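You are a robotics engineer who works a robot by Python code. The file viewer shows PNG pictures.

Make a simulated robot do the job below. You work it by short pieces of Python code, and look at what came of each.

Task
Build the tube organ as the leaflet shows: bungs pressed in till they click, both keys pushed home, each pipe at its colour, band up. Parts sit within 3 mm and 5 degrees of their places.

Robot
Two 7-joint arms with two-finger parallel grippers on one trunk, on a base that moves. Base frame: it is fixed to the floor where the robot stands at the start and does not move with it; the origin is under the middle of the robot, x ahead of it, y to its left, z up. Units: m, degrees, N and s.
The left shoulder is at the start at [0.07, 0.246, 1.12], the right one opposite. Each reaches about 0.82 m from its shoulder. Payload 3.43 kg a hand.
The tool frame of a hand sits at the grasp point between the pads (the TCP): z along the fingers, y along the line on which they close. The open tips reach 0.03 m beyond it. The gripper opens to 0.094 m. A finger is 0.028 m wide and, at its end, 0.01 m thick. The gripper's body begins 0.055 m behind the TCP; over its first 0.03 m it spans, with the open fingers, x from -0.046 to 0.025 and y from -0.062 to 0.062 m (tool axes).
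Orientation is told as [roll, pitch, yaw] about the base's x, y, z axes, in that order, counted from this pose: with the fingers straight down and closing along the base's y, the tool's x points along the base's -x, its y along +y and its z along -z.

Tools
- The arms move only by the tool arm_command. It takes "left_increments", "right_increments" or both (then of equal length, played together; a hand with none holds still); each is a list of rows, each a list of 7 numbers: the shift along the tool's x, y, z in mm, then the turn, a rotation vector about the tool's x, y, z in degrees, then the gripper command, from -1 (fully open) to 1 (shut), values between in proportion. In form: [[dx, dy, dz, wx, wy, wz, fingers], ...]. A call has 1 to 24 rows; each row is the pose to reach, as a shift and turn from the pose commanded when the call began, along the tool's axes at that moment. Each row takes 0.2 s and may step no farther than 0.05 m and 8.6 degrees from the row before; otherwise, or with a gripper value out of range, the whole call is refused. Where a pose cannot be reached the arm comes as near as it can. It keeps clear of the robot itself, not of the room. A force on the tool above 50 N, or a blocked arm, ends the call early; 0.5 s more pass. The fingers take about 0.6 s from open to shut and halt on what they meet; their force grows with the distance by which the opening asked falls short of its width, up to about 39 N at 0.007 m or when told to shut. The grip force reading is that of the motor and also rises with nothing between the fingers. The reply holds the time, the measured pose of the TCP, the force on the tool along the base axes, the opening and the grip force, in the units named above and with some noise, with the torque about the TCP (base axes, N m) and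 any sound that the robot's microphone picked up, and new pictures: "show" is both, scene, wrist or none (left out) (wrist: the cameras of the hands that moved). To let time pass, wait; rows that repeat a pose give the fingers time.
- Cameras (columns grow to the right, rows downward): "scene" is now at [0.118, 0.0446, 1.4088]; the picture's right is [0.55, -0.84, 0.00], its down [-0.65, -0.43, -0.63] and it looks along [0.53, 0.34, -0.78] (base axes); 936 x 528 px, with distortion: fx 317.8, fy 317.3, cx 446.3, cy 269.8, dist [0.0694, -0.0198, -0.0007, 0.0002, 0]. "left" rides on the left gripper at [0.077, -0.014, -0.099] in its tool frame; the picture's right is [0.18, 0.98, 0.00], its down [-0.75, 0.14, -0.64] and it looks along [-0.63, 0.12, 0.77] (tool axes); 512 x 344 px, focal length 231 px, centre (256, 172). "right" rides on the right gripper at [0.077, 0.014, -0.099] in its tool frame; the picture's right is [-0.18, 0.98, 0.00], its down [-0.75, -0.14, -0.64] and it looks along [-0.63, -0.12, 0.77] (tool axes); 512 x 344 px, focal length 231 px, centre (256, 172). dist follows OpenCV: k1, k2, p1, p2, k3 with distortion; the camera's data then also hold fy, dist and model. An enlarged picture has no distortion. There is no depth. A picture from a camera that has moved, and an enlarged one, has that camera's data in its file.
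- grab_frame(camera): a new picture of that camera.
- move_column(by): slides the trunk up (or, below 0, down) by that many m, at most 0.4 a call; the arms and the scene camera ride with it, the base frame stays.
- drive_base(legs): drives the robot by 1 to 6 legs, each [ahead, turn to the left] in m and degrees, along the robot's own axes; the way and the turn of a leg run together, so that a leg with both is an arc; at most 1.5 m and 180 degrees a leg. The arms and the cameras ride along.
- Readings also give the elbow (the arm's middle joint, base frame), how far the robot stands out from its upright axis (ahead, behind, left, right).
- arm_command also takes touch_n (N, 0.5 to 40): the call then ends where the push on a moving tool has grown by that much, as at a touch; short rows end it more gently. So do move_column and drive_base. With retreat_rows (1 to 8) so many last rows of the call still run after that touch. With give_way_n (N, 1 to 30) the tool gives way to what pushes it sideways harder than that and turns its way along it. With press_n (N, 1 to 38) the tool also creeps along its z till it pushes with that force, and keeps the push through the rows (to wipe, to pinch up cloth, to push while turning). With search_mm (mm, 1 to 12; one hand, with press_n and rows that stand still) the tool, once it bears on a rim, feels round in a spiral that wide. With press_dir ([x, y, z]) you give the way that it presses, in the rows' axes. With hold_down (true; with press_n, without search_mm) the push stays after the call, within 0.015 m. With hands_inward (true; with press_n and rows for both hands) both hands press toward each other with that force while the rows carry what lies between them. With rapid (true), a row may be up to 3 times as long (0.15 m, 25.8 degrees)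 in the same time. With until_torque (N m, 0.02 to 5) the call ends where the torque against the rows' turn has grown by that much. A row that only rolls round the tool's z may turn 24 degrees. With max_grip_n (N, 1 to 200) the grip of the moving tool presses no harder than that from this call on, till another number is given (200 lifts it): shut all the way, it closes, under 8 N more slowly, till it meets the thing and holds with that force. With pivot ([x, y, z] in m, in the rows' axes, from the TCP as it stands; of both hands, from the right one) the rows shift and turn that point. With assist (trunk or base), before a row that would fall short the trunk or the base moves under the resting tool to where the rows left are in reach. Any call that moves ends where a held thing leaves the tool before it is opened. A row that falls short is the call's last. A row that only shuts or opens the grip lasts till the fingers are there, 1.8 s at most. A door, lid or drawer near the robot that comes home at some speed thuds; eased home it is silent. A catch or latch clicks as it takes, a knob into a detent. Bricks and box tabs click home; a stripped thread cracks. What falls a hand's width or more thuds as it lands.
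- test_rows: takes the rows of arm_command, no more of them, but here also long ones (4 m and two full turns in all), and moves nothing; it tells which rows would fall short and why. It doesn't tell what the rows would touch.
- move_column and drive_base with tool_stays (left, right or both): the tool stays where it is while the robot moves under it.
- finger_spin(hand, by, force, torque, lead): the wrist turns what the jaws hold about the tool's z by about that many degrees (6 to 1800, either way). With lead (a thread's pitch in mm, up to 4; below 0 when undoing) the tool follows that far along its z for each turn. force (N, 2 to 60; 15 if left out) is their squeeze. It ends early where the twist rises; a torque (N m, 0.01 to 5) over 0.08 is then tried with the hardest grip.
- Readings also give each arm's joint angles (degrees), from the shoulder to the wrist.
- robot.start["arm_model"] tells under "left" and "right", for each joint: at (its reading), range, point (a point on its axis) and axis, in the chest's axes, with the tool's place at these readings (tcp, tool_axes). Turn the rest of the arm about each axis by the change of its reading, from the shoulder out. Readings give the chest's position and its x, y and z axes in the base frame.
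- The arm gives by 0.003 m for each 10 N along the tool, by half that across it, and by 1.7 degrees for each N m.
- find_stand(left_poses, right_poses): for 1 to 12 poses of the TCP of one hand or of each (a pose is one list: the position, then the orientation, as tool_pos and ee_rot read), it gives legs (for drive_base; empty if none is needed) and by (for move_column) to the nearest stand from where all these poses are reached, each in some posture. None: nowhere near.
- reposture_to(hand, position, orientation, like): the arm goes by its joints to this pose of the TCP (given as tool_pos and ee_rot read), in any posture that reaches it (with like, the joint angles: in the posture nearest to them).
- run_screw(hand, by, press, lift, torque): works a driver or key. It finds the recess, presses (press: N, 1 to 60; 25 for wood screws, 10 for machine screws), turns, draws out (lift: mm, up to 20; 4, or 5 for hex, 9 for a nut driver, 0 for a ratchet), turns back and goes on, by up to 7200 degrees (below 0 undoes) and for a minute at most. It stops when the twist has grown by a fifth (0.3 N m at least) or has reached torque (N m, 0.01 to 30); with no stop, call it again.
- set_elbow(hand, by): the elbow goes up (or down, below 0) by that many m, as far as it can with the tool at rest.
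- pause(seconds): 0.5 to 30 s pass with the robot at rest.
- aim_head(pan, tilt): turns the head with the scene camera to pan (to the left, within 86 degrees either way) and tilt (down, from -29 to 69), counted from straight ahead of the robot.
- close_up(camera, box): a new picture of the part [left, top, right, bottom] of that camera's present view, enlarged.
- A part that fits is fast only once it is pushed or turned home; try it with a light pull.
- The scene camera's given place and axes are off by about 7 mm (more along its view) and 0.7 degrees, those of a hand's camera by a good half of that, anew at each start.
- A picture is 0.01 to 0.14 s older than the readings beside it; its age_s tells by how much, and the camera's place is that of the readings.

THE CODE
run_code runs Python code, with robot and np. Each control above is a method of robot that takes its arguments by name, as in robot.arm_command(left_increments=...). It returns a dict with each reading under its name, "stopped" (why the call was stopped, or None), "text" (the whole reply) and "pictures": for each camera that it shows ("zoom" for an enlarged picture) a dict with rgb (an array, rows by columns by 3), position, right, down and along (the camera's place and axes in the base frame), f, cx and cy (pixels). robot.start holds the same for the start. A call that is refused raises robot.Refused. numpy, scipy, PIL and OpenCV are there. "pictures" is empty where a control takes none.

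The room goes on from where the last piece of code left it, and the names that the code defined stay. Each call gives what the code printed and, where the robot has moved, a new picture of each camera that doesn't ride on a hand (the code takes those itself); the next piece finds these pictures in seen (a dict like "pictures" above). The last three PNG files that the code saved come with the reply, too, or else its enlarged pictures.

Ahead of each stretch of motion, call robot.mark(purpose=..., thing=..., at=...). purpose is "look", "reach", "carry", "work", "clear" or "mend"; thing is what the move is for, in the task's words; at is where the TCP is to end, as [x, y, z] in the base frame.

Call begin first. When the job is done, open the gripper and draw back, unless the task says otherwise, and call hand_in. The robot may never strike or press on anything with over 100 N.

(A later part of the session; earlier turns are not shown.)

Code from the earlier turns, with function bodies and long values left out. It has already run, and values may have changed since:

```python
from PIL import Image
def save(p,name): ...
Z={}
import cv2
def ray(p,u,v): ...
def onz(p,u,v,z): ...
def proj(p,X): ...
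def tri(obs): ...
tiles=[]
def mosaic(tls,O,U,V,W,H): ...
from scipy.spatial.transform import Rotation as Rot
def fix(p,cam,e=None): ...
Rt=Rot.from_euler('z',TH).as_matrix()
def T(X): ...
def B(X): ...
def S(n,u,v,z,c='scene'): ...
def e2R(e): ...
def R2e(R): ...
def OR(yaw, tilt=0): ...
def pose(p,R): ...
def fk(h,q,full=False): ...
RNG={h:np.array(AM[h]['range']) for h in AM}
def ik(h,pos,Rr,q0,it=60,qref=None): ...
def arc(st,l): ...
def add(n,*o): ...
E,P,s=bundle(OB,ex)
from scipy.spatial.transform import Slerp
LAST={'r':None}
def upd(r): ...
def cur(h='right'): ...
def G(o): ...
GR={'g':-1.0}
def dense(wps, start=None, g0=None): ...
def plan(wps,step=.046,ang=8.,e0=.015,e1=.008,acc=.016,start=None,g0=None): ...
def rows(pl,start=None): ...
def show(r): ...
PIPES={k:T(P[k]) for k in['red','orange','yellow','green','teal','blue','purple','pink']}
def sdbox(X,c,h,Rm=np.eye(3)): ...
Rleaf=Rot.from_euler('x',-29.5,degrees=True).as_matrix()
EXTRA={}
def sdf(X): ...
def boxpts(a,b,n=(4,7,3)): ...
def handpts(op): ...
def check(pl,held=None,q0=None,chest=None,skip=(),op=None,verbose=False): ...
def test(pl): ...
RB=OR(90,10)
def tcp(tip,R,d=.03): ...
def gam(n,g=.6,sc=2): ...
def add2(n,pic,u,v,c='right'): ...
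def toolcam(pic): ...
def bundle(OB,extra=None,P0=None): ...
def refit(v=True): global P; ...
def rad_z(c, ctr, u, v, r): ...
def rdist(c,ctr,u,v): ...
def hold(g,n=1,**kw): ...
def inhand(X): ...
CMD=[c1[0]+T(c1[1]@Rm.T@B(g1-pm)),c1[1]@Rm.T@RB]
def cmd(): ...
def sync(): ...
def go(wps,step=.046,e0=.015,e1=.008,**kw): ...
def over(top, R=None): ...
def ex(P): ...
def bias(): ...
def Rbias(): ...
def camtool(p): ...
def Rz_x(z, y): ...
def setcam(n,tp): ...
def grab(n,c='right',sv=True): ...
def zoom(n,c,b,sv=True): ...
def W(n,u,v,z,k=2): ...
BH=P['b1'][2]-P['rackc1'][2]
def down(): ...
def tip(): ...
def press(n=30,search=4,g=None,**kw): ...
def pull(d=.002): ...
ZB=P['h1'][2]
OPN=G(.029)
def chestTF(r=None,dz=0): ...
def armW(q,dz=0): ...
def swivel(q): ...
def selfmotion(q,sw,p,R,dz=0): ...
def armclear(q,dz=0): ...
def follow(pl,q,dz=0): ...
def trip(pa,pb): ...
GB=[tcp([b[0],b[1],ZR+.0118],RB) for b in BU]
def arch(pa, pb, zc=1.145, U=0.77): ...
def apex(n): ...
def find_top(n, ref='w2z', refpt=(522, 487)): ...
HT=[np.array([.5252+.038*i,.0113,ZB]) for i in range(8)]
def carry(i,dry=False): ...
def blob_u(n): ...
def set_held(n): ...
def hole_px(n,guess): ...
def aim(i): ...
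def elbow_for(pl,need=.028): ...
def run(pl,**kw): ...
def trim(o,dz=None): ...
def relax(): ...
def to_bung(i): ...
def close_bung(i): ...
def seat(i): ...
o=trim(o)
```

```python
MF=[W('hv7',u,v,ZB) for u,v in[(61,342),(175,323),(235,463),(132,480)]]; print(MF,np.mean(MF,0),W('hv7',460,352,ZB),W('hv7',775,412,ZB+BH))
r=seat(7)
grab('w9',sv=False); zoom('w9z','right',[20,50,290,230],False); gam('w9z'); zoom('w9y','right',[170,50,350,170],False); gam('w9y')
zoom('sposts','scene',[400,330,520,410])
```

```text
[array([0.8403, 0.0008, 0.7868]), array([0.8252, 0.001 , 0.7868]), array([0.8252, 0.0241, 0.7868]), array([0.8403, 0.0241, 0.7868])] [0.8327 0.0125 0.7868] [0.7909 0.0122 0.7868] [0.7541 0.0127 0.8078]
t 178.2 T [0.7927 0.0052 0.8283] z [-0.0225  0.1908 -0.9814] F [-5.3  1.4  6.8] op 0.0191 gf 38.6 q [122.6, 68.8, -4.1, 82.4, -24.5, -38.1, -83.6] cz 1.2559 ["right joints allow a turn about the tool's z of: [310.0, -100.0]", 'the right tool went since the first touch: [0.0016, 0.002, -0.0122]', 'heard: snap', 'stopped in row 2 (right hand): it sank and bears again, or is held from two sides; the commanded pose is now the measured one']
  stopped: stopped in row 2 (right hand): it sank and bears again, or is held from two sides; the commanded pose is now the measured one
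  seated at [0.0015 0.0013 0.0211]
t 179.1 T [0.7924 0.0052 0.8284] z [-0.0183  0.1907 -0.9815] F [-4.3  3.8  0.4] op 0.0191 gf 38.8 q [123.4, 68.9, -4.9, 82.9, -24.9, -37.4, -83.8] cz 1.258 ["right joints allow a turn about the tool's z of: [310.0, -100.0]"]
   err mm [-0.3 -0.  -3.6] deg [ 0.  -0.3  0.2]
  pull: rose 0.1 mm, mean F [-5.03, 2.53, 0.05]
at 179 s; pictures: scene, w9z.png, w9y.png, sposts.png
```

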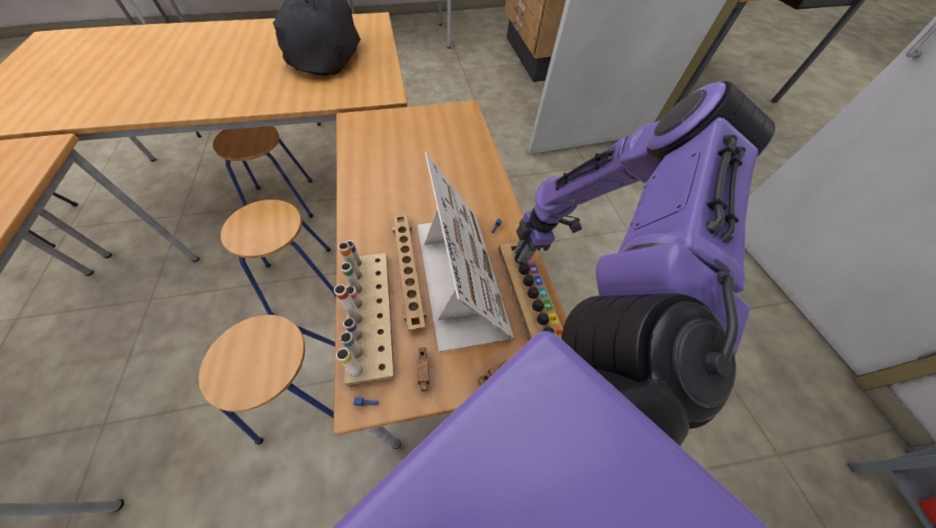

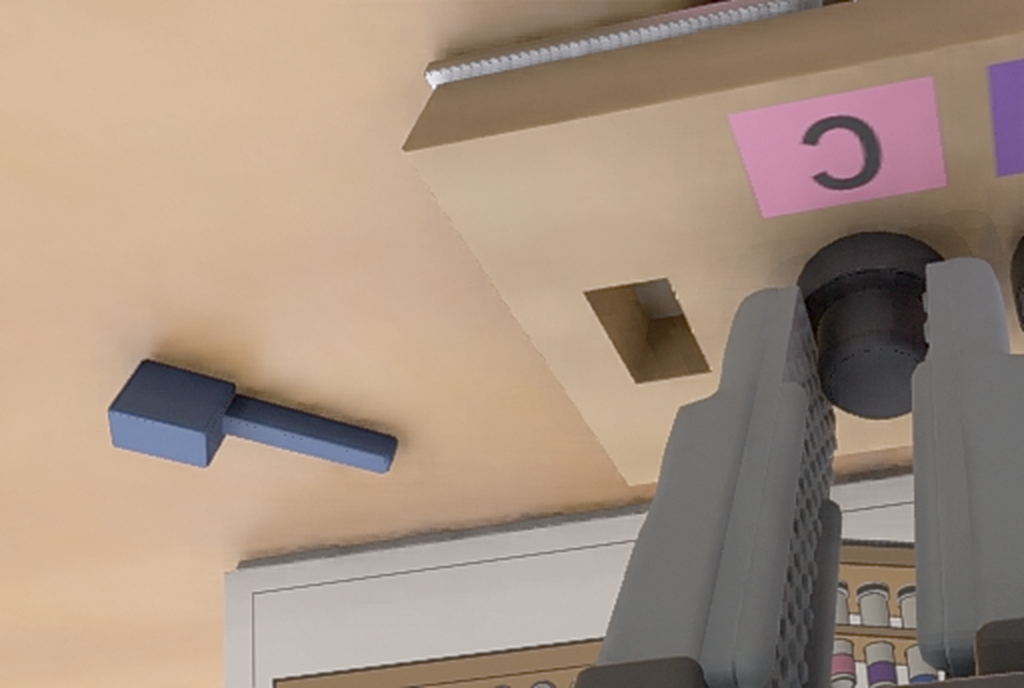

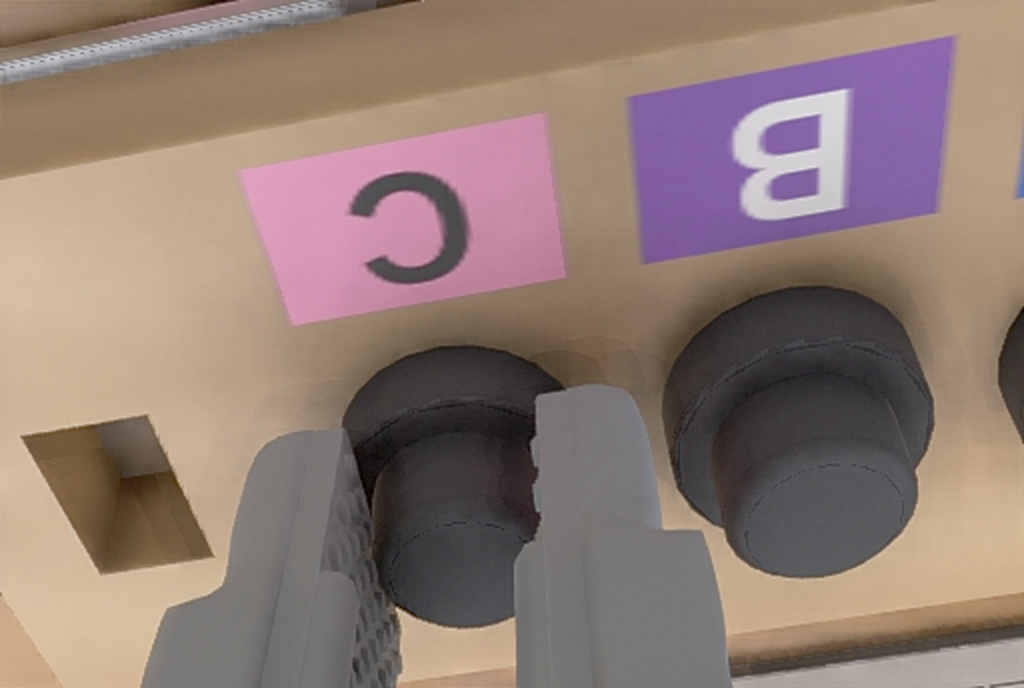

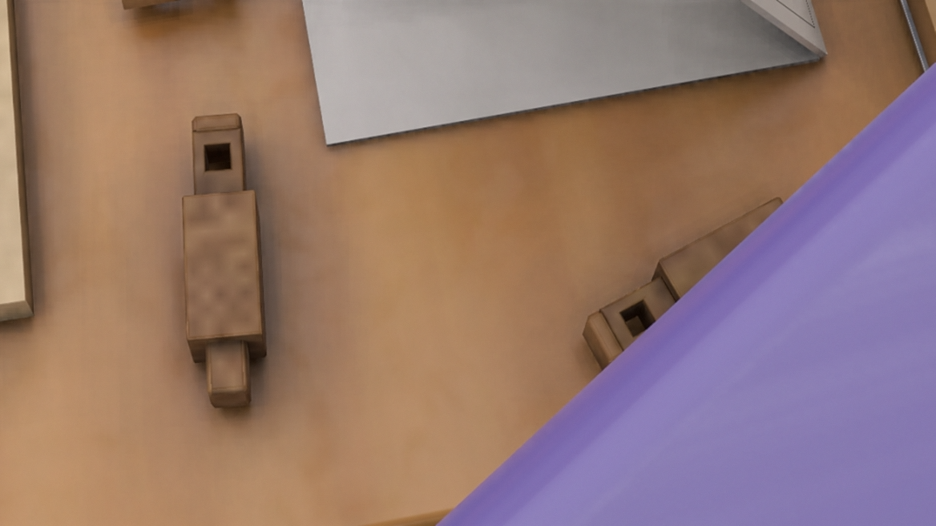

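```python
r=pull(.0035-(CMD[0][2]-cur()[0][2])*0-.0017); CMD[0][2]=cur()[0][2]-r['right_mean force'][2]*.0003
def TT(*obs): 
    X,e=tri([(fix(Z[n],c),u,v) for n,c,u,v in obs]); return T(X),e
for a,b,c in[((241,92),(566,237),(183,196)),((297,116),(624,231),(254,191)),((219,212),(630,348),(262,334)),((164,186),(569,353),(187,339))]:
    print(TT(('posts','scene',*a),('a1','scene',*b),('sposts','scene',*c)))
zp=.792
print('A',[S('posts',u,v,zp) for u,v in[(582,336),(728,346),(724,409),(576,400)]])
print('A R',[S('Rz1',u,v,zp,'right') for u,v in[(329,141),(222,194),(210,160),(320,98)]])
print('B bottom tenon',[S('a1',u,v,.788) for u,v in[(585,355),(616,352),(619,393),(587,396)]])
print('B top tenon',[S('a1',u,v,.7875) for u,v in[(575,235),(616,231),(613,182),(574,184),(576,172),(611,170)]])
print('B hole',[S('a1',u,v,.7875) for u,v in[(583,195),(604,194),(605,215),(584,217)]])
print('B foot',[S('a1',u,v,z) for z in(.760,.762) for u,v in[(633,365),(573,370)]])
for k in('pAhole','pBhole','foot1','plate','kN1','kN2','kN3','kN4','railsq','railh1'): print(k,T(P[k]))
```

```text
t 179.7 T [0.7926 0.0052 0.8282] z [-0.0197  0.1924 -0.9811] F [-2.1  3.6 -5.5] op 0.0191 gf 39.4 q [123.9, 69.0, -5.4, 83.1, -25.0, -37.4, -83.7] cz 1.2567 ["right joints allow a turn about the tool's z of: [310.0, -100.0]"]
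   err mm [-0.1  0.  -2. ] deg [ 0.1 -0.2  0.2]
  pull: rose -0.2 mm, mean F [-3.6, 3.13, -4.69]
(array([0.5536, 0.3363, 0.7929]), [0.0, 0.0002, 0.0002])
(array([0.5511, 0.3113, 0.7936]), [0.0003, 0.0004, 0.0002])
(array([0.5009, 0.3158, 0.7946]), [0.0007, 0.0003, 0.0006])
(array([0.5043, 0.3412, 0.7925]), [0.0001, 0.0004, 0.0005])
A [array([0.5027, 0.177 , 0.792 ]), array([0.5179, 0.1294, 0.792 ]), array([0.494 , 0.1221, 0.792 ]), array([0.4784, 0.1691, 0.792 ])]
A R [array([0.5039, 0.1756, 0.792 ]), array([0.5172, 0.1279, 0.792 ]), array([0.4945, 0.1212, 0.792 ]), array([0.4785, 0.1683, 0.792 ])]
B bottom tenon [array([0.5031, 0.3347, 0.788 ]), array([0.5021, 0.3217, 0.788 ]), array([0.4852, 0.3228, 0.788 ]), array([0.4863, 0.3361, 0.788 ])]
B top tenon [array([0.5555, 0.3325, 0.7875]), array([0.5541, 0.3145, 0.7875]), array([0.5766, 0.3127, 0.7875]), array([0.5788, 0.33  , 0.7875]), array([0.5842, 0.3284, 0.7875]), array([0.5824, 0.3128, 0.7875])]
B hole [array([0.573 , 0.3267, 0.7875]), array([0.5718, 0.3174, 0.7875]), array([0.5622, 0.3182, 0.7875]), array([0.5629, 0.3275, 0.7875])]
B foot [array([0.5028, 0.3157, 0.76  ]), array([0.5053, 0.3418, 0.76  ]), array([0.5023, 0.3156, 0.762 ]), array([0.5048, 0.3417, 0.762 ])]
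pAhole [0.4867 0.1864 0.7871]
pBhole [0.5679 0.3226 0.7871]
foot1 [0.5742 0.2821 0.7624]
plate [0.4604 0.0544 0.7649]
kN1 [0.4965 0.4676 0.7757]
kN2 [0.4833 0.4702 0.7763]
kN3 [0.4866 0.4871 0.776 ]
kN4 [0.4997 0.4837 0.7766]
railsq [0.6542 0.3285 0.7859]
railh1 [0.696  0.329  0.7859]
at 180 s; pictures: scene
```

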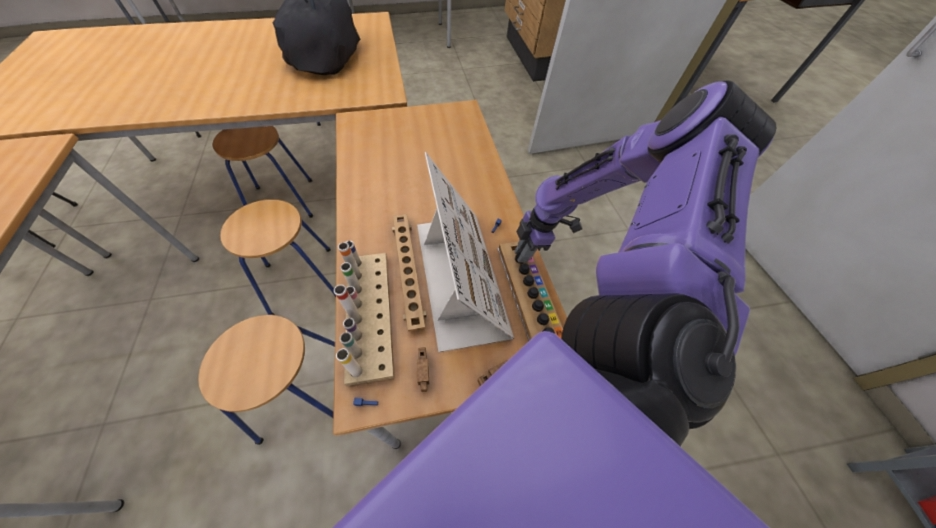

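```python
Cp,Ca=np.array([0.1356,0.3337,1.1993]),np.array([[0.7585,0.6517,0],[-0.6517,0.7585,0],[0,0,1]]).T
for z in(.03,.06,.09): print(z,Ca.T@(onz(Z['s1'],548,335,1.1993+z)-Cp),onz(Z['scene0'],290,402,1.1188+z))
def selfclear(q):
    p,R,pts,_=fk('right',q,True); X=np.vstack([np.linspace(pts[3],pts[5],8),np.linspace(pts[5],p-R[:,2]*.05,4)]); U=np.linspace(pts[1],pts[3],6)[3:]
    X=np.vstack([X,U]); cam=(p+R@[.077,.014,-.1])[None]
    f=lambda X:np.minimum.reduce([sdbox(X,[.02,0,-.06],[.14,.15,.12]),sdbox(X,[-.0,0,-.6],[.11,.1,.5]),np.linalg.norm(X-[.05,0,.27],axis=1)-.12])
    return min(f(X).min()-.055,f(cam).min()-.03)
rng=np.random.default_rng(0)
def sols(p,R,dz=0,n=40):
    Cp,Ca=chestTF(dz=dz); out=[]
    for k in range(n):
        q,e=ik('right',Ca.T@(B(p)-Cp),Ca.T@R,rng.uniform(RNG['right'][:,0],RNG['right'][:,1]),it=80)
        if e<5e-4:
            lim=np.minimum(q-RNG['right'][:,0],RNG['right'][:,1]-q).min(); out.append((round(float(min(lim/500,armclear(q,dz),selfclear(q))),3),round(lim),round(armclear(q,dz),3),round(selfclear(q),3),q.round()))
    return sorted(out,key=lambda x:-x[0])
def frame(a,n,al,cam):
    # grip on a post with axis a, upper face n; leaning al toward the top end; cam=+1: camera toward the top end
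    a=np.array(a,float);n=np.array(n,float); c,s=np.cos(np.radians(al)),np.sin(np.radians(al))
    z=-c*n-s*a; x=cam*(c*a-s*n); return Rt@np.stack([x,np.cross(z,x),z],1)
def dirv(d): return np.array([np.cos(np.radians(d)),np.sin(np.radians(d)),0])
PA=(np.array([.4982,.1494,.7768]),dirv(108)); PB=(np.array([.5275,.3262,.7768]),dirv(-5.4)); UP=np.array([0,0,1.]); FR=np.array([0,-1.,0])
MN=np.array([.4832,.0118,ZB]); MFc=np.array([.8330,.0124,ZB])
def pp(c,a,n,al,cam):
    R=frame(a,n,al,cam); return c+a*.012-T(R[:,2])*.025,R
for nm,(c,a,n) in dict(A=(*PA,UP),B=(*PB,UP),N=(MN+[0,0,.025],UP,FR),F=(MFc+[0,0,.025],UP,FR)).items():
    for al in(10,25,40):
        for dz in ((0,) if nm!='F' else (-.1,-.2)):
            s=sols(*pp(c,a,n,al,-1),dz=dz,n=30); print(nm,al,dz,len(s),s[:2])
```

```text
0.03 [ 0.1292 -0.1754  0.03  ] [0.1173 0.1886 1.1488]
0.06 [ 0.1266 -0.1602  0.06  ] [0.1174 0.172  1.1788]
0.09 [ 0.124  -0.1449  0.09  ] [0.1175 0.1554 1.2088]
A 10 0 21 [(0.018, 9, np.float64(0.018), np.float64(0.075), array([  57.,   71.,   57.,  135., -125.,  -83.,   31.])), (0.018, 9, np.float64(0.018), np.float64(0.075), array([  22.,   74.,   93.,  135., -126.,  -89.,   24.]))]
A 25 0 12 [(0.028, 15, np.float64(0.028), np.float64(0.066), array([   1.,   58.,  115.,  129., -116., -125.,   36.])), (0.022, 11, np.float64(0.034), np.float64(0.065), array([159., 132., -41., 129., -40., 131., 110.]))]
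A 40 0 19 [(0.017, 14, np.float64(0.017), np.float64(0.06), array([ 22.,  49.,  93., 120., -35., 150., 120.])), (0.011, 18, np.float64(0.011), np.float64(0.06), array([  29.,   49.,   86.,  120.,  -90., -146.,   65.]))]
B 10 0 14 [(0.002, 24, np.float64(0.002), np.float64(0.069), array([108.,   1.,  12., 115., -79.,  -6., 122.])), (0.0, 0, np.float64(0.012), np.float64(0.017), array([110., -23.,   0., 115.,  97., -19., -31.]))]
B 25 0 16 [(0.0, 0, np.float64(0.01), np.float64(0.022), array([ 105.,  -23.,   -9.,  106., -122.,   43.,  153.])), (0.0, 0, np.float64(0.01), np.float64(0.022), array([ 105.,  -23.,   -9.,  106., -122.,   43.,  153.]))]
B 40 0 11 [(0.003, 8, np.float64(0.003), np.float64(0.041), array([ 97., -15., -11.,  93.,  71., -62.,  10.])), (0.0, 0, np.float64(0.01), np.float64(0.025), array([ 95., -23., -19.,  93.,  84., -69.,   8.]))]
N 10 0 10 [(0.057, 29, np.float64(0.252), np.float64(0.204), array([ 113.,  109.,  -17.,   78.,   43., -101., -143.])), (0.047, 23, np.float64(0.252), np.float64(0.187), array([109., 124.,   3.,  78., 141., 100., -12.]))]
N 25 0 13 [(0.05, 25, np.float64(0.252), np.float64(0.203), array([  82.,  114.,   18.,   93.,   23.,  -75., -147.])), (0.038, 19, np.float64(0.252), np.float64(0.067), array([ -47.,    4., -124.,   93.,   46.,  135.,    7.]))]
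N 40 0 18 [(0.07, 35, np.float64(0.139), np.float64(0.147), array([  67.,   33.,  -36.,  107., -129.,  126.,  -79.])), (0.07, 35, np.float64(0.182), np.float64(0.164), array([  74.,   41.,  -34.,  107., -129.,  113.,  -71.]))]
F 10 -0.1 0 []
F 10 -0.2 12 [(0.089, 45, np.float64(0.151), np.float64(0.213), array([  69.,   86.,   67.,   49.,   54., -119.,  -84.])), (0.069, 35, np.float64(0.151), np.float64(0.213), array([  30.,   86.,  112.,   49.,   48., -118.,  -82.]))]
F 25 -0.1 16 [(0.085, 43, np.float64(0.184), np.float64(0.209), array([  45.,   79.,   90.,   45.,   35., -105.,  -95.])), (0.085, 42, np.float64(0.178), np.float64(0.203), array([  88.,   70.,   14.,   44.,   72., -110., -104.]))]
F 25 -0.2 20 [(0.106, 53, np.float64(0.155), np.float64(0.216), array([  66.,   94.,   84.,   61.,   23., -102.,  -84.])), (0.101, 50, np.float64(0.155), np.float64(0.216), array([  52.,   94.,   97.,   61.,   25., -102.,  -85.]))]
F 40 -0.1 22 [(0.117, 58, np.float64(0.19), np.float64(0.215), array([ 75.,  89.,  67.,  61.,   9., -85., -94.])), (0.107, 53, np.float64(0.163), np.float64(0.178), array([ 106.,   48.,  -34.,   61.,   95., -104., -119.]))]
F 40 -0.2 20 [(0.097, 48, np.float64(0.155), np.float64(0.216), array([ 70.,  99.,  90.,  72.,  -1., -92., -76.])), (0.095, 48, np.float64(0.155), np.float64(0.216), array([ 94.,  99.,  70.,  72.,  -6., -94., -72.]))]
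at 180 s; pictures: none, as the robot has not moved
```

```python
relax(); CMD[1]=cur()[1]
def pp(c,a,n,al,cam,up=.008,s=.0195):
    R=frame(a,n,al,cam); return c+a*up-T(R[:,2])*s,R
def summary(pl,q0,dz=0,every=3):
    a=follow(pl,np.array(q0,float),dz)
    for k,((p,R,g_),q) in enumerate(zip(pl,a)):
        if k%every==0 or k==len(pl)-1:
            Cp,Ca=chestTF(dz=dz); e=np.linalg.norm(Ca@fk('right',q)[0]+Cp-B(p))
            print(k,p,q.round(),'sw',round(swivel(q)),'leaf',round(armclear(q,dz),3),'self',round(selfclear(q),3),'e',round(e,3))
    return a[-1]
for cam in(1,-1):
    gB,RpB=pp(*PB,UP,0,cam); nB,RnB=pp(MN+[0,0,.025],UP,FR,0,cam); p0,Rc=cmd(); print('cam',cam,gB,nB)
    Rm1=Slerp([0,1],Rot.from_matrix([Rc,RpB]))([.1,.5,.9]).as_matrix()
    plA=plan([(p0+[0,0,.04],Rc,None,.02),([.785,.04,.93],Rm1[0],G(.045),.08),([.75,.25,1.15],Rm1[1],None,.08),([.60,.385,1.08],Rm1[2],None,.08),(gB+[-.01,.035,.13],RpB,None,.05),(gB+[0,0,.045],RpB,None,.02),(gB,RpB,None)],start=(p0,Rc),g0=OPN)
    check(plA); q=summary(plA,LAST['r']['right_joint angles'],every=4)
    Rm2=Slerp([0,1],Rot.from_matrix([RpB,RnB]))([.1,.35,.75]).as_matrix()
    plB=plan([(gB+[0,.003,.04],RpB,None,.02),(gB+[-.01,.035,.13],RpB,None,.05),([.60,.385,1.08],Rm2[0],None,.08),([.75,.25,1.16],Rm2[1],None,.08),([.68,0.02,1.0],Rm2[2],None,.08),(nB+[.02,-.005,.08],RnB,None,.03),(nB+[0,0,.035],RnB,None)],start=(gB,RpB),g0=1)
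    check(plB,q0=q,op=.025); summary(plB,q,every=4)
    print(test(plA+plB))
```

```text
cam 1 [0.5355 0.3254 0.7963] [ 0.4832 -0.0077  0.8198]
22 rows; close: {'leaf': (0.018, 19), 'strut': (0.016, 20), 'table': (0.005, 21), 'arm-leaf': (0.016, 19)} d 0.31 0.499 ikerr 0.0048 qend [ 110.  -23.    6.  119.  -16.   12. -111.] maxdq 22.0
0 [0.7938 0.0038 0.8517] [133.  68. -12.  86. -25. -39. -82.] sw 31 leaf 0.185 self 0.204 e 0.0
4 [0.7754 0.0974 0.9901] [159.  48. -23. 108. -24. -45. -79.] sw 30 leaf 0.169 self 0.178 e 0.0
8 [0.7519 0.2217 1.1156] [166.  34.  -5. 114. -15. -62. -75.] sw 32 leaf 0.215 self 0.154 e 0.0
12 [0.6438 0.345  1.0998] [159.  22.  18. 124. -20. -54. -76.] sw 27 leaf 0.213 self 0.123 e 0.0
16 [0.5446 0.3667 0.9655] [142.  -3.  24. 132. -41. -20. -72.] sw 13 leaf 0.11 self 0.055 e 0.0
20 [0.5355 0.3254 0.8116] [ 114.  -23.    7.  121.  -20.   11. -105.] sw -4 leaf 0.017 self 0.013 e 0.001
21 [0.5355 0.3254 0.7963] [ 110.  -23.    6.  119.  -16.   12. -111.] sw -3 leaf 0.019 self 0.016 e 0.001
25 rows; close: {'leaf': (0.024, 0), 'strut': (0.018, 0), 'table': (0.027, 0), 'arm-leaf': (0.02, 0)} d 0.253 0.626 ikerr 0.7804 qend [  79.  147.  -88.    2. -148.  164. -133.] maxdq 193.0
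0 [0.5355 0.3271 0.8181] [ 115.  -22.    8.  122.  -15.   10. -111.] sw -3 leaf 0.02 self 0.013 e 0.0
4 [0.5506 0.3687 0.9782] [ 149.  -11.   22.  134.  -11.  -12. -106.] sw 2 leaf 0.116 self 0.041 e 0.0
8 [0.6524 0.3378 1.1079] [ 170.   14.    9.  136.  -24.  -24. -121.] sw 15 leaf 0.194 self 0.114 e 0.006
12 [0.7354 0.2111 1.1304] [ 170.   26.  -39.  144.  -14.  -28. -172.] sw 14 leaf 0.164 self 0.147 e 0.223
16 [0.6946 0.0705 1.0348] [ 170.    6.  -74.  144.  -34.  -34. -172.] sw -8 leaf 0.252 self 0.115 e 0.272
20 [0.5759 0.0007 0.941 ] [ 170.    7. -100.  144.  -65.  -24. -172.] sw -11 leaf 0.252 self 0.118 e 0.329
24 [ 0.4832 -0.0077  0.8548] [  79.  147.  -88.    2. -148.  164. -133.] sw 86 leaf 0.252 self 0.121 e 0.598
right hand would fall short: row 20, 21, 22, 23 (row 20: joint 2, 7 at its end (1 is at the shoulder); short by 0.072 m and 13.0 degrees; another posture of the arm reaches the last pose; with assist the robot looks for a place from which the rows are in reach)
cam -1 [0.5355 0.3254 0.7963] [ 0.4832 -0.0077  0.8198]
22 rows; close: {'leaf': (0.025, 19), 'table': (0.005, 21), 'arm-leaf': (0.013, 21)} d 0.309 0.498 ikerr 0.0002 qend [108. -11.  11. 119.  30.  14.  13.] maxdq 12.0
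0 [0.7938 0.0038 0.8523] [133.  68. -13.  86. -25. -39. -82.] sw 31 leaf 0.186 self 0.204 e 0.0
4 [0.7749 0.1003 0.9932] [156.  39. -26. 111. -12. -36. -53.] sw 20 leaf 0.17 self 0.164 e 0.0
8 [0.7493 0.2279 1.1196] [165.  12. -14. 117.  10. -49. -18.] sw 8 leaf 0.218 self 0.114 e 0.0
12 [0.6442 0.3447 1.1   ] [167. -12.   5. 126.  30. -45.  20.] sw -11 leaf 0.212 self 0.04 e 0.0
16 [0.5464 0.3673 0.9694] [151. -23.  19. 132.  42. -18.  29.] sw -10 leaf 0.113 self 0.019 e 0.0
20 [0.5355 0.3254 0.812 ] [112. -11.  12. 121.  31.  14.  14.] sw 9 leaf 0.014 self 0.039 e 0.0
21 [0.5355 0.3254 0.7963] [108. -11.  11. 119.  30.  14.  13.] sw 10 leaf 0.014 self 0.042 e 0.0
25 rows; close: {'leaf': (0.029, 0), 'table': (0.023, 24), 'arm-leaf': (0.019, 0)} d 0.288 0.526 ikerr 0.0534 qend [ 166.   99.  -85.   77.   71. -121. -145.] maxdq 37.0
0 [0.5355 0.3271 0.8181] [113. -12.  12. 122.  32.  13.  14.] sw 9 leaf 0.016 self 0.037 e 0.0
4 [0.5506 0.3687 0.9782] [154. -22.  20. 134.  46. -16.  25.] sw -10 leaf 0.116 self 0.024 e 0.0
8 [0.6524 0.3378 1.1079] [170.  -4.   4. 136.  30. -23.  12.] sw -3 leaf 0.184 self 0.069 e 0.02
12 [0.7354 0.2111 1.1304] [170.   4. -34. 136.  87. -45. -82.] sw -2 leaf 0.219 self 0.105 e 0.0
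16 [0.6946 0.0705 1.0348] [ 168.   45.  -65.  121.   82.  -75. -122.] sw 6 leaf 0.252 self 0.18 e 0.0
20 [0.5759 0.0007 0.941 ] [ 168.   77.  -81.   97.   75. -110. -136.] sw -5 leaf 0.252 self 0.214 e 0.0
24 [ 0.4832 -0.0077  0.8548] [ 166.   99.  -85.   77.   71. -121. -145.] sw -15 leaf 0.251 self 0.21 e 0.0
right hand would fall short: row 9 (row 9: the arm would meet the robot's body; short by 0.007 m and 0.0 degrees; another posture of the arm reaches the last pose; with assist the robot looks for a place from which the rows are in reach)
at 180 s; pictures: scene
```

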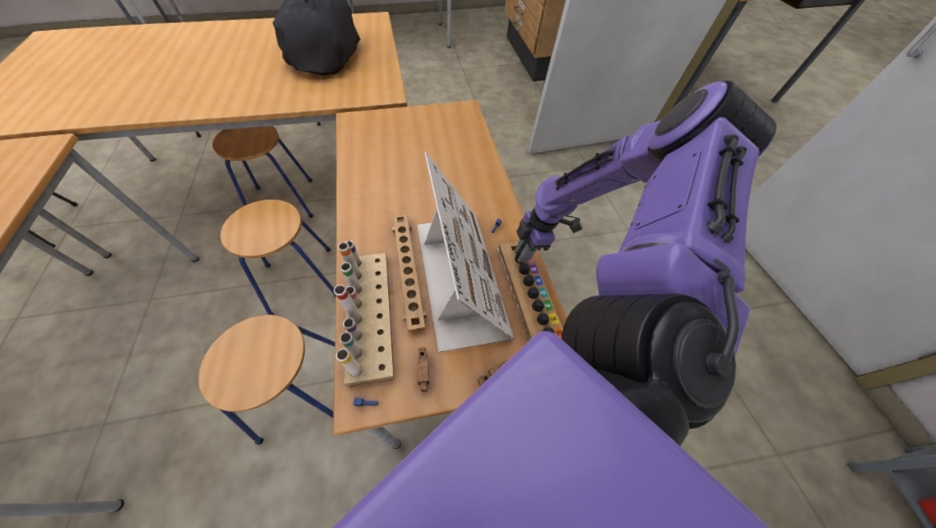

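```python
p=zoom('armz','scene',[490,100,720,280],False); c=fix(p,'scene'); im=p['rgb'].copy()
q=np.array(LAST['r']['right_joint angles']); Wp=armW(q); tcp_,Rr=cur()
def circ(X,r,col):
    uv=proj(c,B(X)); d=(B(X)-c['position'])@c['along']; cv2.circle(im,tuple(np.round(uv).astype(int)),int(r*c['f']/d),col,1)
for t in(0,.25,.5,.75,1): circ(Wp[5]+(Wp[3]-Wp[5])*t,.05,(0,255,0))
for s_ in(.0,.085,.135): circ(tcp_-T(Rr[:,2])*s_,.045,(255,255,0))
circ(tcp_+T(Rr@[.077,.014,-.1]),.025,(255,0,0))
Image.fromarray(im).save('armz.png')
```

```text
at 180 s; pictures: armz.png
```

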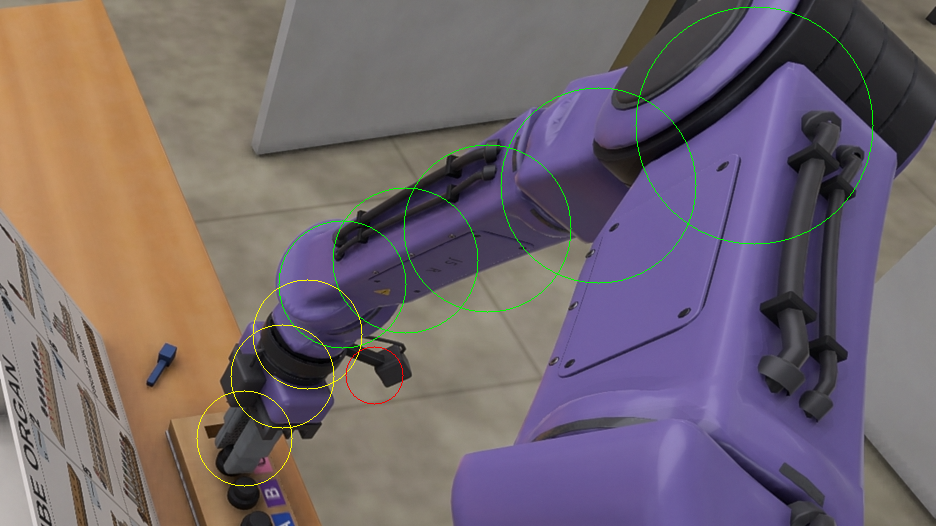

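```python
def handpts(op):
    pts=[boxpts([-.046,-.062,-.10],[.025,.062,-.055],(6,12,4)),boxpts([.065,-.01,-.135],[.112,.04,-.085],(3,3,3))]
    for s in(-1,1): pts+=[boxpts([-.012,s*op/2,0.008],[.012,s*(op/2+.01),.03],(3,2,3)),boxpts([-.014,s*op/2,-.055],[.014,s*(op/2+.018),.008],(3,2,5))]
    a=np.linspace(0,6.28,16)
    for z,rr in[(-.115,.045),(-.135,.045),(-.16,.05),(-.19,.052),(-.22,.045)]: pts.append(np.c_[rr*np.cos(a),rr*np.sin(a),np.full(16,z)])
    return np.vstack(pts)
cam=1; gB,RpB=pp(*PB,UP,0,cam,up=.006); p0,Rc=cmd()
Rm1=Slerp([0,1],Rot.from_matrix([Rc,RpB]))([.1,.45,.85]).as_matrix()
plA=[(p0,Rc,OPN)]*2+plan([(p0+[0,0,.04],Rc,None,.02),([.785,.04,.93],Rm1[0],G(.048),.08),([.75,.25,1.145],Rm1[1],None,.08),([.62,.375,1.07],Rm1[2],None,.08),(gB+[-.003,.027,.15],RpB,None,.05),(gB+[0,.008,.075],RpB,None)],start=(p0,Rc),g0=OPN)
q=check(plA); print(test(plA+plan([(gB,RpB,None)],start=plA[-1][:2])))
robot.mark(purpose='reach',thing='first post',at=list(B(gB)))
r=run(plA); print(swivel(r['right_joint angles']))
summary(plan([(gB,RpB,None)],start=cmd()),r['right_joint angles'],every=1)
grab('p1'); zoom('p1z','right',[160,30,340,170],False); gam('p1z')
```

```text
22 rows; close: {'leaf': (0.031, 19), 'strut': (0.028, 21), 'arm-leaf': (0.03, 21)} d 0.302 0.509 ikerr 0.0023 qend [128. -23.  12. 129. -46.   7. -76.] maxdq 12.0
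every row is in reach
t 185.8 T [0.5322 0.3362 0.8669] z [ 0.0064 -0.0059 -1.    ] F [0.2 0.7 0.2] op 0.048 gf 0.2 q [121.2, -2.7, 18.8, 128.2, -106.3, -18.7, -15.4] cz 1.2566 ["right joints allow a turn about the tool's z of: [200.0, -210.0]"]
   err mm [-1.2  2.5 -4.4] deg [-0.3 -0.4 -0.2]
18.523425294305085
0 [0.5335 0.3319 0.8546] [ 118.   -1.   18.  127. -110.  -20.  -14.] sw 21 leaf 0.024 self 0.059 e 0.0
1 [0.5335 0.3291 0.8287] [ 112.    2.   18.  123. -115.  -23.  -11.] sw 24 leaf 0.015 self 0.068 e 0.0
2 [0.5335 0.3268 0.8075] [ 107.    3.   18.  120. -118.  -25.   -9.] sw 26 leaf 0.008 self 0.073 e 0.0
3 [0.5335 0.3256 0.7963] [ 105.    3.   18.  119. -119.  -26.   -9.] sw 27 leaf 0.003 self 0.075 e 0.0
at 186 s; pictures: scene, p1.png, p1z.png
```

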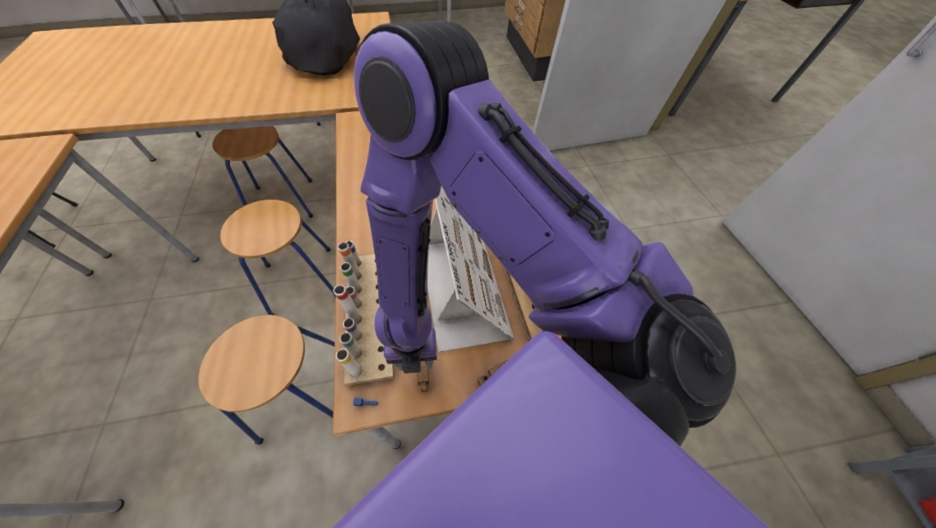

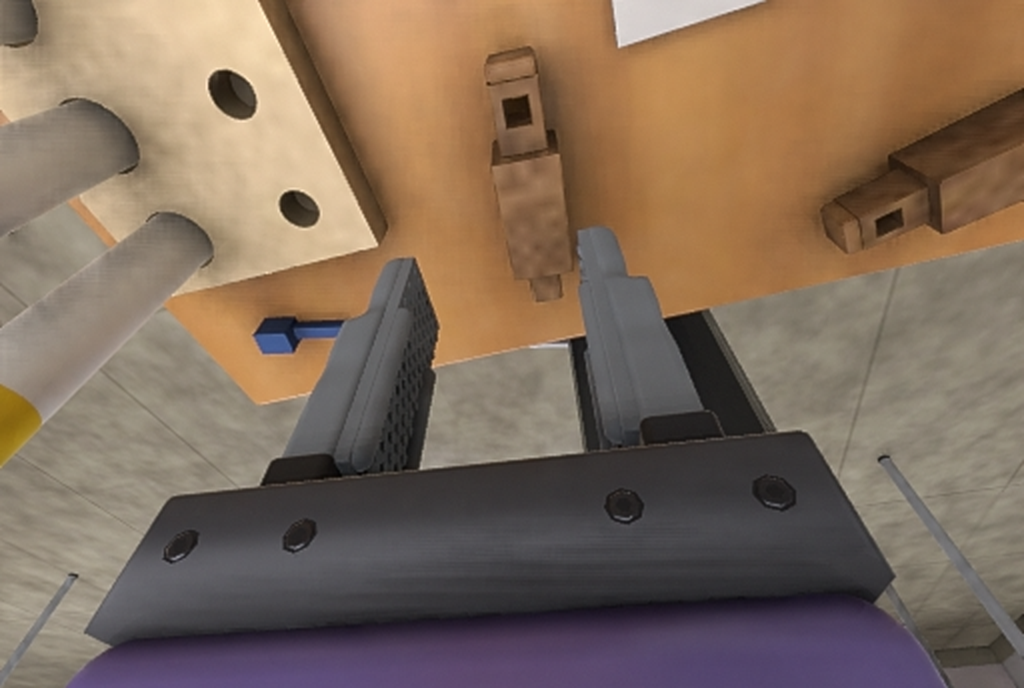

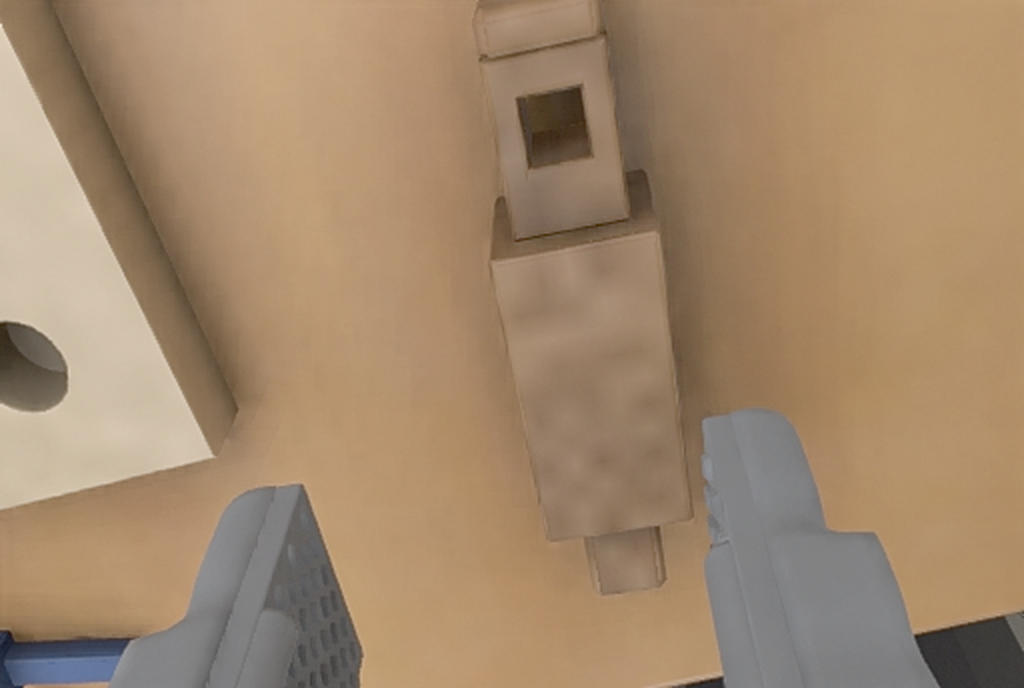

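```python
Z['t1']=tiles[1]
LC,e=TT(('t1','scene',148,272),('a2','scene',768,425),('a3','scene',221,317)); print(LC,e)
zt_=.7925
cs=[W('p1z',u,v,zt_) for u,v in[(490,262),(660,231),(693,519),(548,541)]]; print(cs,np.mean(cs,0)); d=(cs[0]+cs[1]-cs[2]-cs[3])/2; print(np.linalg.norm(d),np.degrees(np.arctan2(d[1],d[0])),np.linalg.norm(cs[0]-cs[1]))
print(TT(('p1z','right',245,131),('posts','scene',241,92),('a1','scene',566,237)),TT(('p1z','right',346.5,259.5),('posts','scene',219,212),('a1','scene',630,348)))
print('hole',TT(('p1z','right',555/2,127/2),('posts','scene',292,86),('a1','scene',594,205)))
print('tenon end',TT(('p1z','right',629/2,591/2),('a1','scene',603,395)), 'table',TT(('p1z','right',237/2,410/2),('w1k','right',237/2,48/2)))
def segd(a,b,x): t=np.clip((x-a)@(b-a)/((b-a)@(b-a)),0,1); return np.linalg.norm(a+t*(b-a)-x)
for up in(.006,0):
    g_,_=pp(*PB,UP,0,1,up=up); q=follow(plan([(g_,RpB,None)],start=cmd()),np.array(LAST['r']['right_joint angles']))[-1]; Wp=armW(q); print(up,segd(Wp[3],Wp[5],LC),Wp[5],Wp[3])
```

```text
[0.573  0.2426 1.0262] [0.0006, 0.0001, 0.0007]
[array([0.5523, 0.3348, 0.7925]), array([0.5498, 0.3096, 0.7925]), array([0.5007, 0.3141, 0.7925]), array([0.5033, 0.3395, 0.7925])] [0.5265 0.3245 0.7925]
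0.04927200142366881 -5.387994539217458 0.02536778349608416
(array([0.5528, 0.3355, 0.7942]), [0.0009, 0.0002, 0.0007]) (array([0.501 , 0.3154, 0.7939]), [0.0013, 0.0012, 0.0002])
hole (array([0.5666, 0.3218, 0.789 ]), [0.0009, 0.0005, 0.0008])
tenon end (array([0.4856, 0.3291, 0.7876]), [0.0004, 0.0004]) table (array([0.5309, 0.3921, 0.7667]), [0.0003, 0.0003])
0.006 0.07710855704885139 [0.5334 0.3256 0.9863] [0.6292 0.264  1.3021]
0 0.07900407031228474 [0.5274 0.3262 0.9863] [0.6291 0.2647 1.3003]
at 186 s; pictures: none, as the robot has not moved
```

```python
def sdf(X):
    o={'leaf':sdbox(X,[.782,.171,.896],[.211,.004,.152],Rleaf),'strut':np.minimum(sdbox(X,[.635,.21,.85],[.004,.05,.09]),sdbox(X,[.92,.21,.85],[.004,.05,.09])),'table':sdbox(X,[1.05,.235,.741],[.61,.295,.02])}
    for k,t in PIPES.items():
        dr=np.linalg.norm(X[:,:2]-t[:2],axis=1)-.0125; dz=X[:,2]-t[2]; o[k]=np.hypot(np.maximum(dr,0),np.maximum(dz,0))+np.minimum(np.maximum(dr,dz),0)
    for k,(c,h) in EXTRA.items(): o[k]=sdbox(X,c,h)
    return o
PB=(np.array([.5268,.3248,.7775]),dirv(-5.4)); gB,RpB=pp(*PB,UP,0,1,up=.007,s=.0205)
CMD[0]=CMD[0]+bias()*.7; CMD[1]=Slerp([0,1],Rot.from_matrix([CMD[1],cur()[1]]))(.7).as_matrix()
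r=go([(gB+[0,0,.03],RpB,None,.015),(gB,RpB,None)],e1=.004); print(cur()[0]-gB,segd(*armW(r['right_joint angles'])[[3,5]],LC))
zoom('p2z','right',[160,30,340,190],False); gam('p2z')
```

```text
t 187.2 T [0.5353 0.3249 0.7984] z [ 0.0055  0.003  -1.    ] F [ 0.9  0.3 -0.3] op 0.048 gf 0.0 q [105.1, 4.2, 17.8, 119.7, -119.6, -26.7, -8.0] cz 1.2566 ["right joints allow a turn about the tool's z of: [210.0, -210.0]"]
   err mm [1.5 0.8 0.4] deg [ 0.2 -0.3 -0.1]
[0.0015 0.0008 0.0004] 0.07411925644308782
at 187 s; pictures: scene, p2z.png
```

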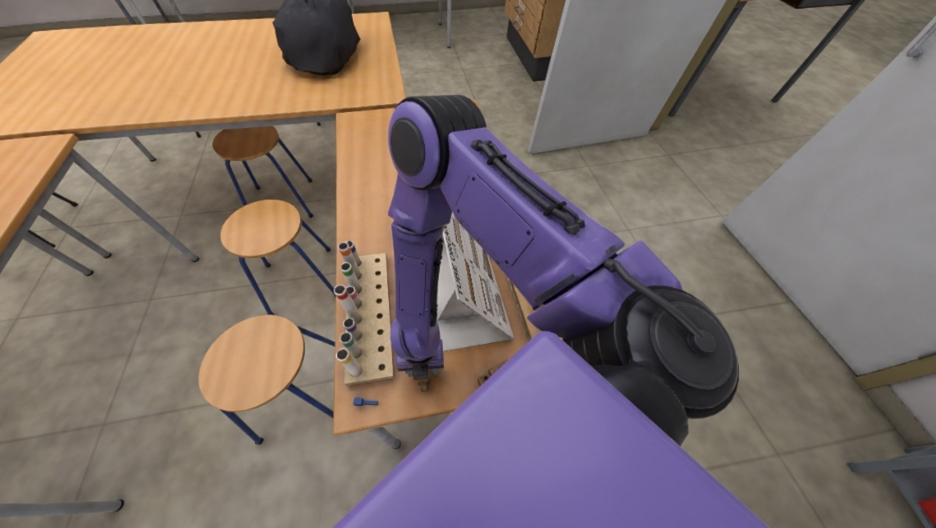

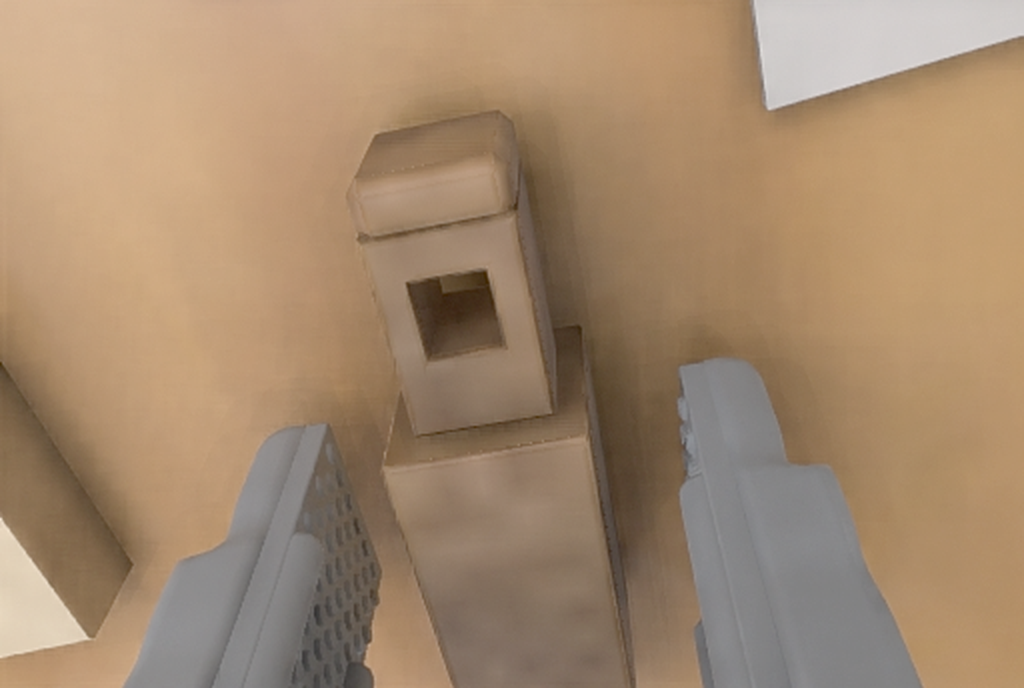

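```python
print([W('p2z',u,v,.793) for u,v in[(384,467),(587,435)]],W('p2z',456,314,.788))
r=hold(1.0,3)
zoom('p3z','right',[160,30,340,190],False); gam('p3z')
nB,RnB=pp(MN+[0,0,.025],UP,FR,0,1,up=.007,s=.0205)
def ORx(yaw,tilt): return OR(yaw,tilt)
print(np.abs(OR(-90,-90)-RnB).max(),np.abs(OR(174.6,0)-RpB).max())
def pathB(nB):
    p0=cmd()[0]
    return plan([(p0+[0,.003,.04],cmd()[1],None,.02),(p0+[.003,.03,.14],OR(170,0),None,.05),([.62,.375,1.07],OR(135,0),None,.08),([.76,.25,1.145],OR(80,0),None,.08),([.77,.08,1.07],OR(15,-10),None,.08),([.70,0.0,.99],OR(-45,-35),None,.08),([.58,-.02,.93],OR(-82,-70),None,.06),(nB+[.01,-.003,.075],RnB,None,.03),(nB+[0,0,.04],RnB,None)],start=cmd(),e0=.008,ang=8.4)
plB=pathB(nB); check(plB,op=.025,held=boxpts([-.055,-.013,.005],[.05,.013,.037])); summary(plB,r['right_joint angles'],every=3); print(test(plB))
```

```text
[array([0.554 , 0.3354, 0.793 ]), array([0.5517, 0.311 , 0.793 ])] [0.5678 0.322  0.788 ]
t 188.2 T [0.5353 0.3252 0.7983] z [ 0.0038  0.0031 -1.    ] F [ 0.2 -0.8  0.3] op 0.0249 gf 38.7 q [105.1, 4.1, 17.8, 119.6, -119.5, -26.5, -8.1] cz 1.2566 ["right joints allow a turn about the tool's z of: [210.0, -210.0]"]
2.220446049250313e-16 1.1102230246251565e-16
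41 rows; close: {'strut': (0.015, 0), 'table': (0.016, 0), 'arm-leaf': (0.015, 0)} d 0.31 0.524 ikerr 0.0002 qend [ 160.   99.  -79.   78.   70. -121.   35.] maxdq 27.0
0 [0.5338 0.3253 0.8138] [ 108.    3.   18.  122. -117.  -25.   -9.] sw 26 leaf 0.016 self 0.073 e 0.0
3 [0.5416 0.3515 0.9317] [134.   2.  23. 132. -72. -21. -44.] sw 20 leaf 0.083 self 0.063 e 0.0
6 [0.5945 0.3664 1.0275] [146.  18.  26. 129. -41. -43. -45.] sw 29 leaf 0.164 self 0.104 e 0.0
9 [0.6563 0.3411 1.0881] [155.  23.  19. 123. -26. -55. -36.] sw 28 leaf 0.207 self 0.124 e 0.0
12 [0.7186 0.2857 1.1222] [162.  26.   7. 116. -18. -61. -27.] sw 27 leaf 0.225 self 0.135 e 0.0
15 [0.7555 0.2238 1.1275] [164.  25.  -4. 112. -12. -63. -16.] sw 23 leaf 0.228 self 0.137 e 0.0
18 [0.7652 0.1618 1.1061] [162.  24. -15. 110.  -7. -63.  -5.] sw 17 leaf 0.214 self 0.135 e 0.0
21 [0.7632 0.1019 1.0764] [159.  24. -24. 108.  -2. -61.   6.] sw 11 leaf 0.208 self 0.136 e 0.0
24 [0.7482 0.0587 1.0468] [154.  29. -31. 104.   8. -67.  17.] sw 9 leaf 0.217 self 0.146 e 0.0
27 [0.7222 0.0271 1.0165] [151.  37. -38. 100.  19. -73.  28.] sw 7 leaf 0.243 self 0.16 e 0.0
30 [0.6864 0.0039 0.9872] [151.  45. -45.  98.  29. -77.  36.] sw 6 leaf 0.26 self 0.177 e 0.0
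33 [ 0.6315 -0.0114  0.9557] [157.  60. -58.  96.  42. -87.  36.] sw 6 leaf 0.26 self 0.199 e 0.0
36 [ 0.5677 -0.0172  0.9254] [ 161.   74.  -73.   93.   60. -102.   35.] sw -3 leaf 0.26 self 0.213 e 0.0
39 [ 0.4875 -0.01    0.874 ] [ 160.   96.  -79.   81.   71. -121.   35.] sw -14 leaf 0.26 self 0.213 e 0.0
40 [ 0.4832 -0.0087  0.8588] [ 160.   99.  -79.   78.   70. -121.   35.] sw -14 leaf 0.258 self 0.21 e 0.0
right hand would fall short: row 14, 15, 16, 17, 18, 19, 20, 21 (row 14: joint 6, 7 at its end (1 is at the shoulder); short by 0.008 m and 67.0 degrees; another posture of the arm reaches the last pose; with assist the robot looks for a place from which the rows are in reach)
at 188 s; pictures: scene, p3z.png
```

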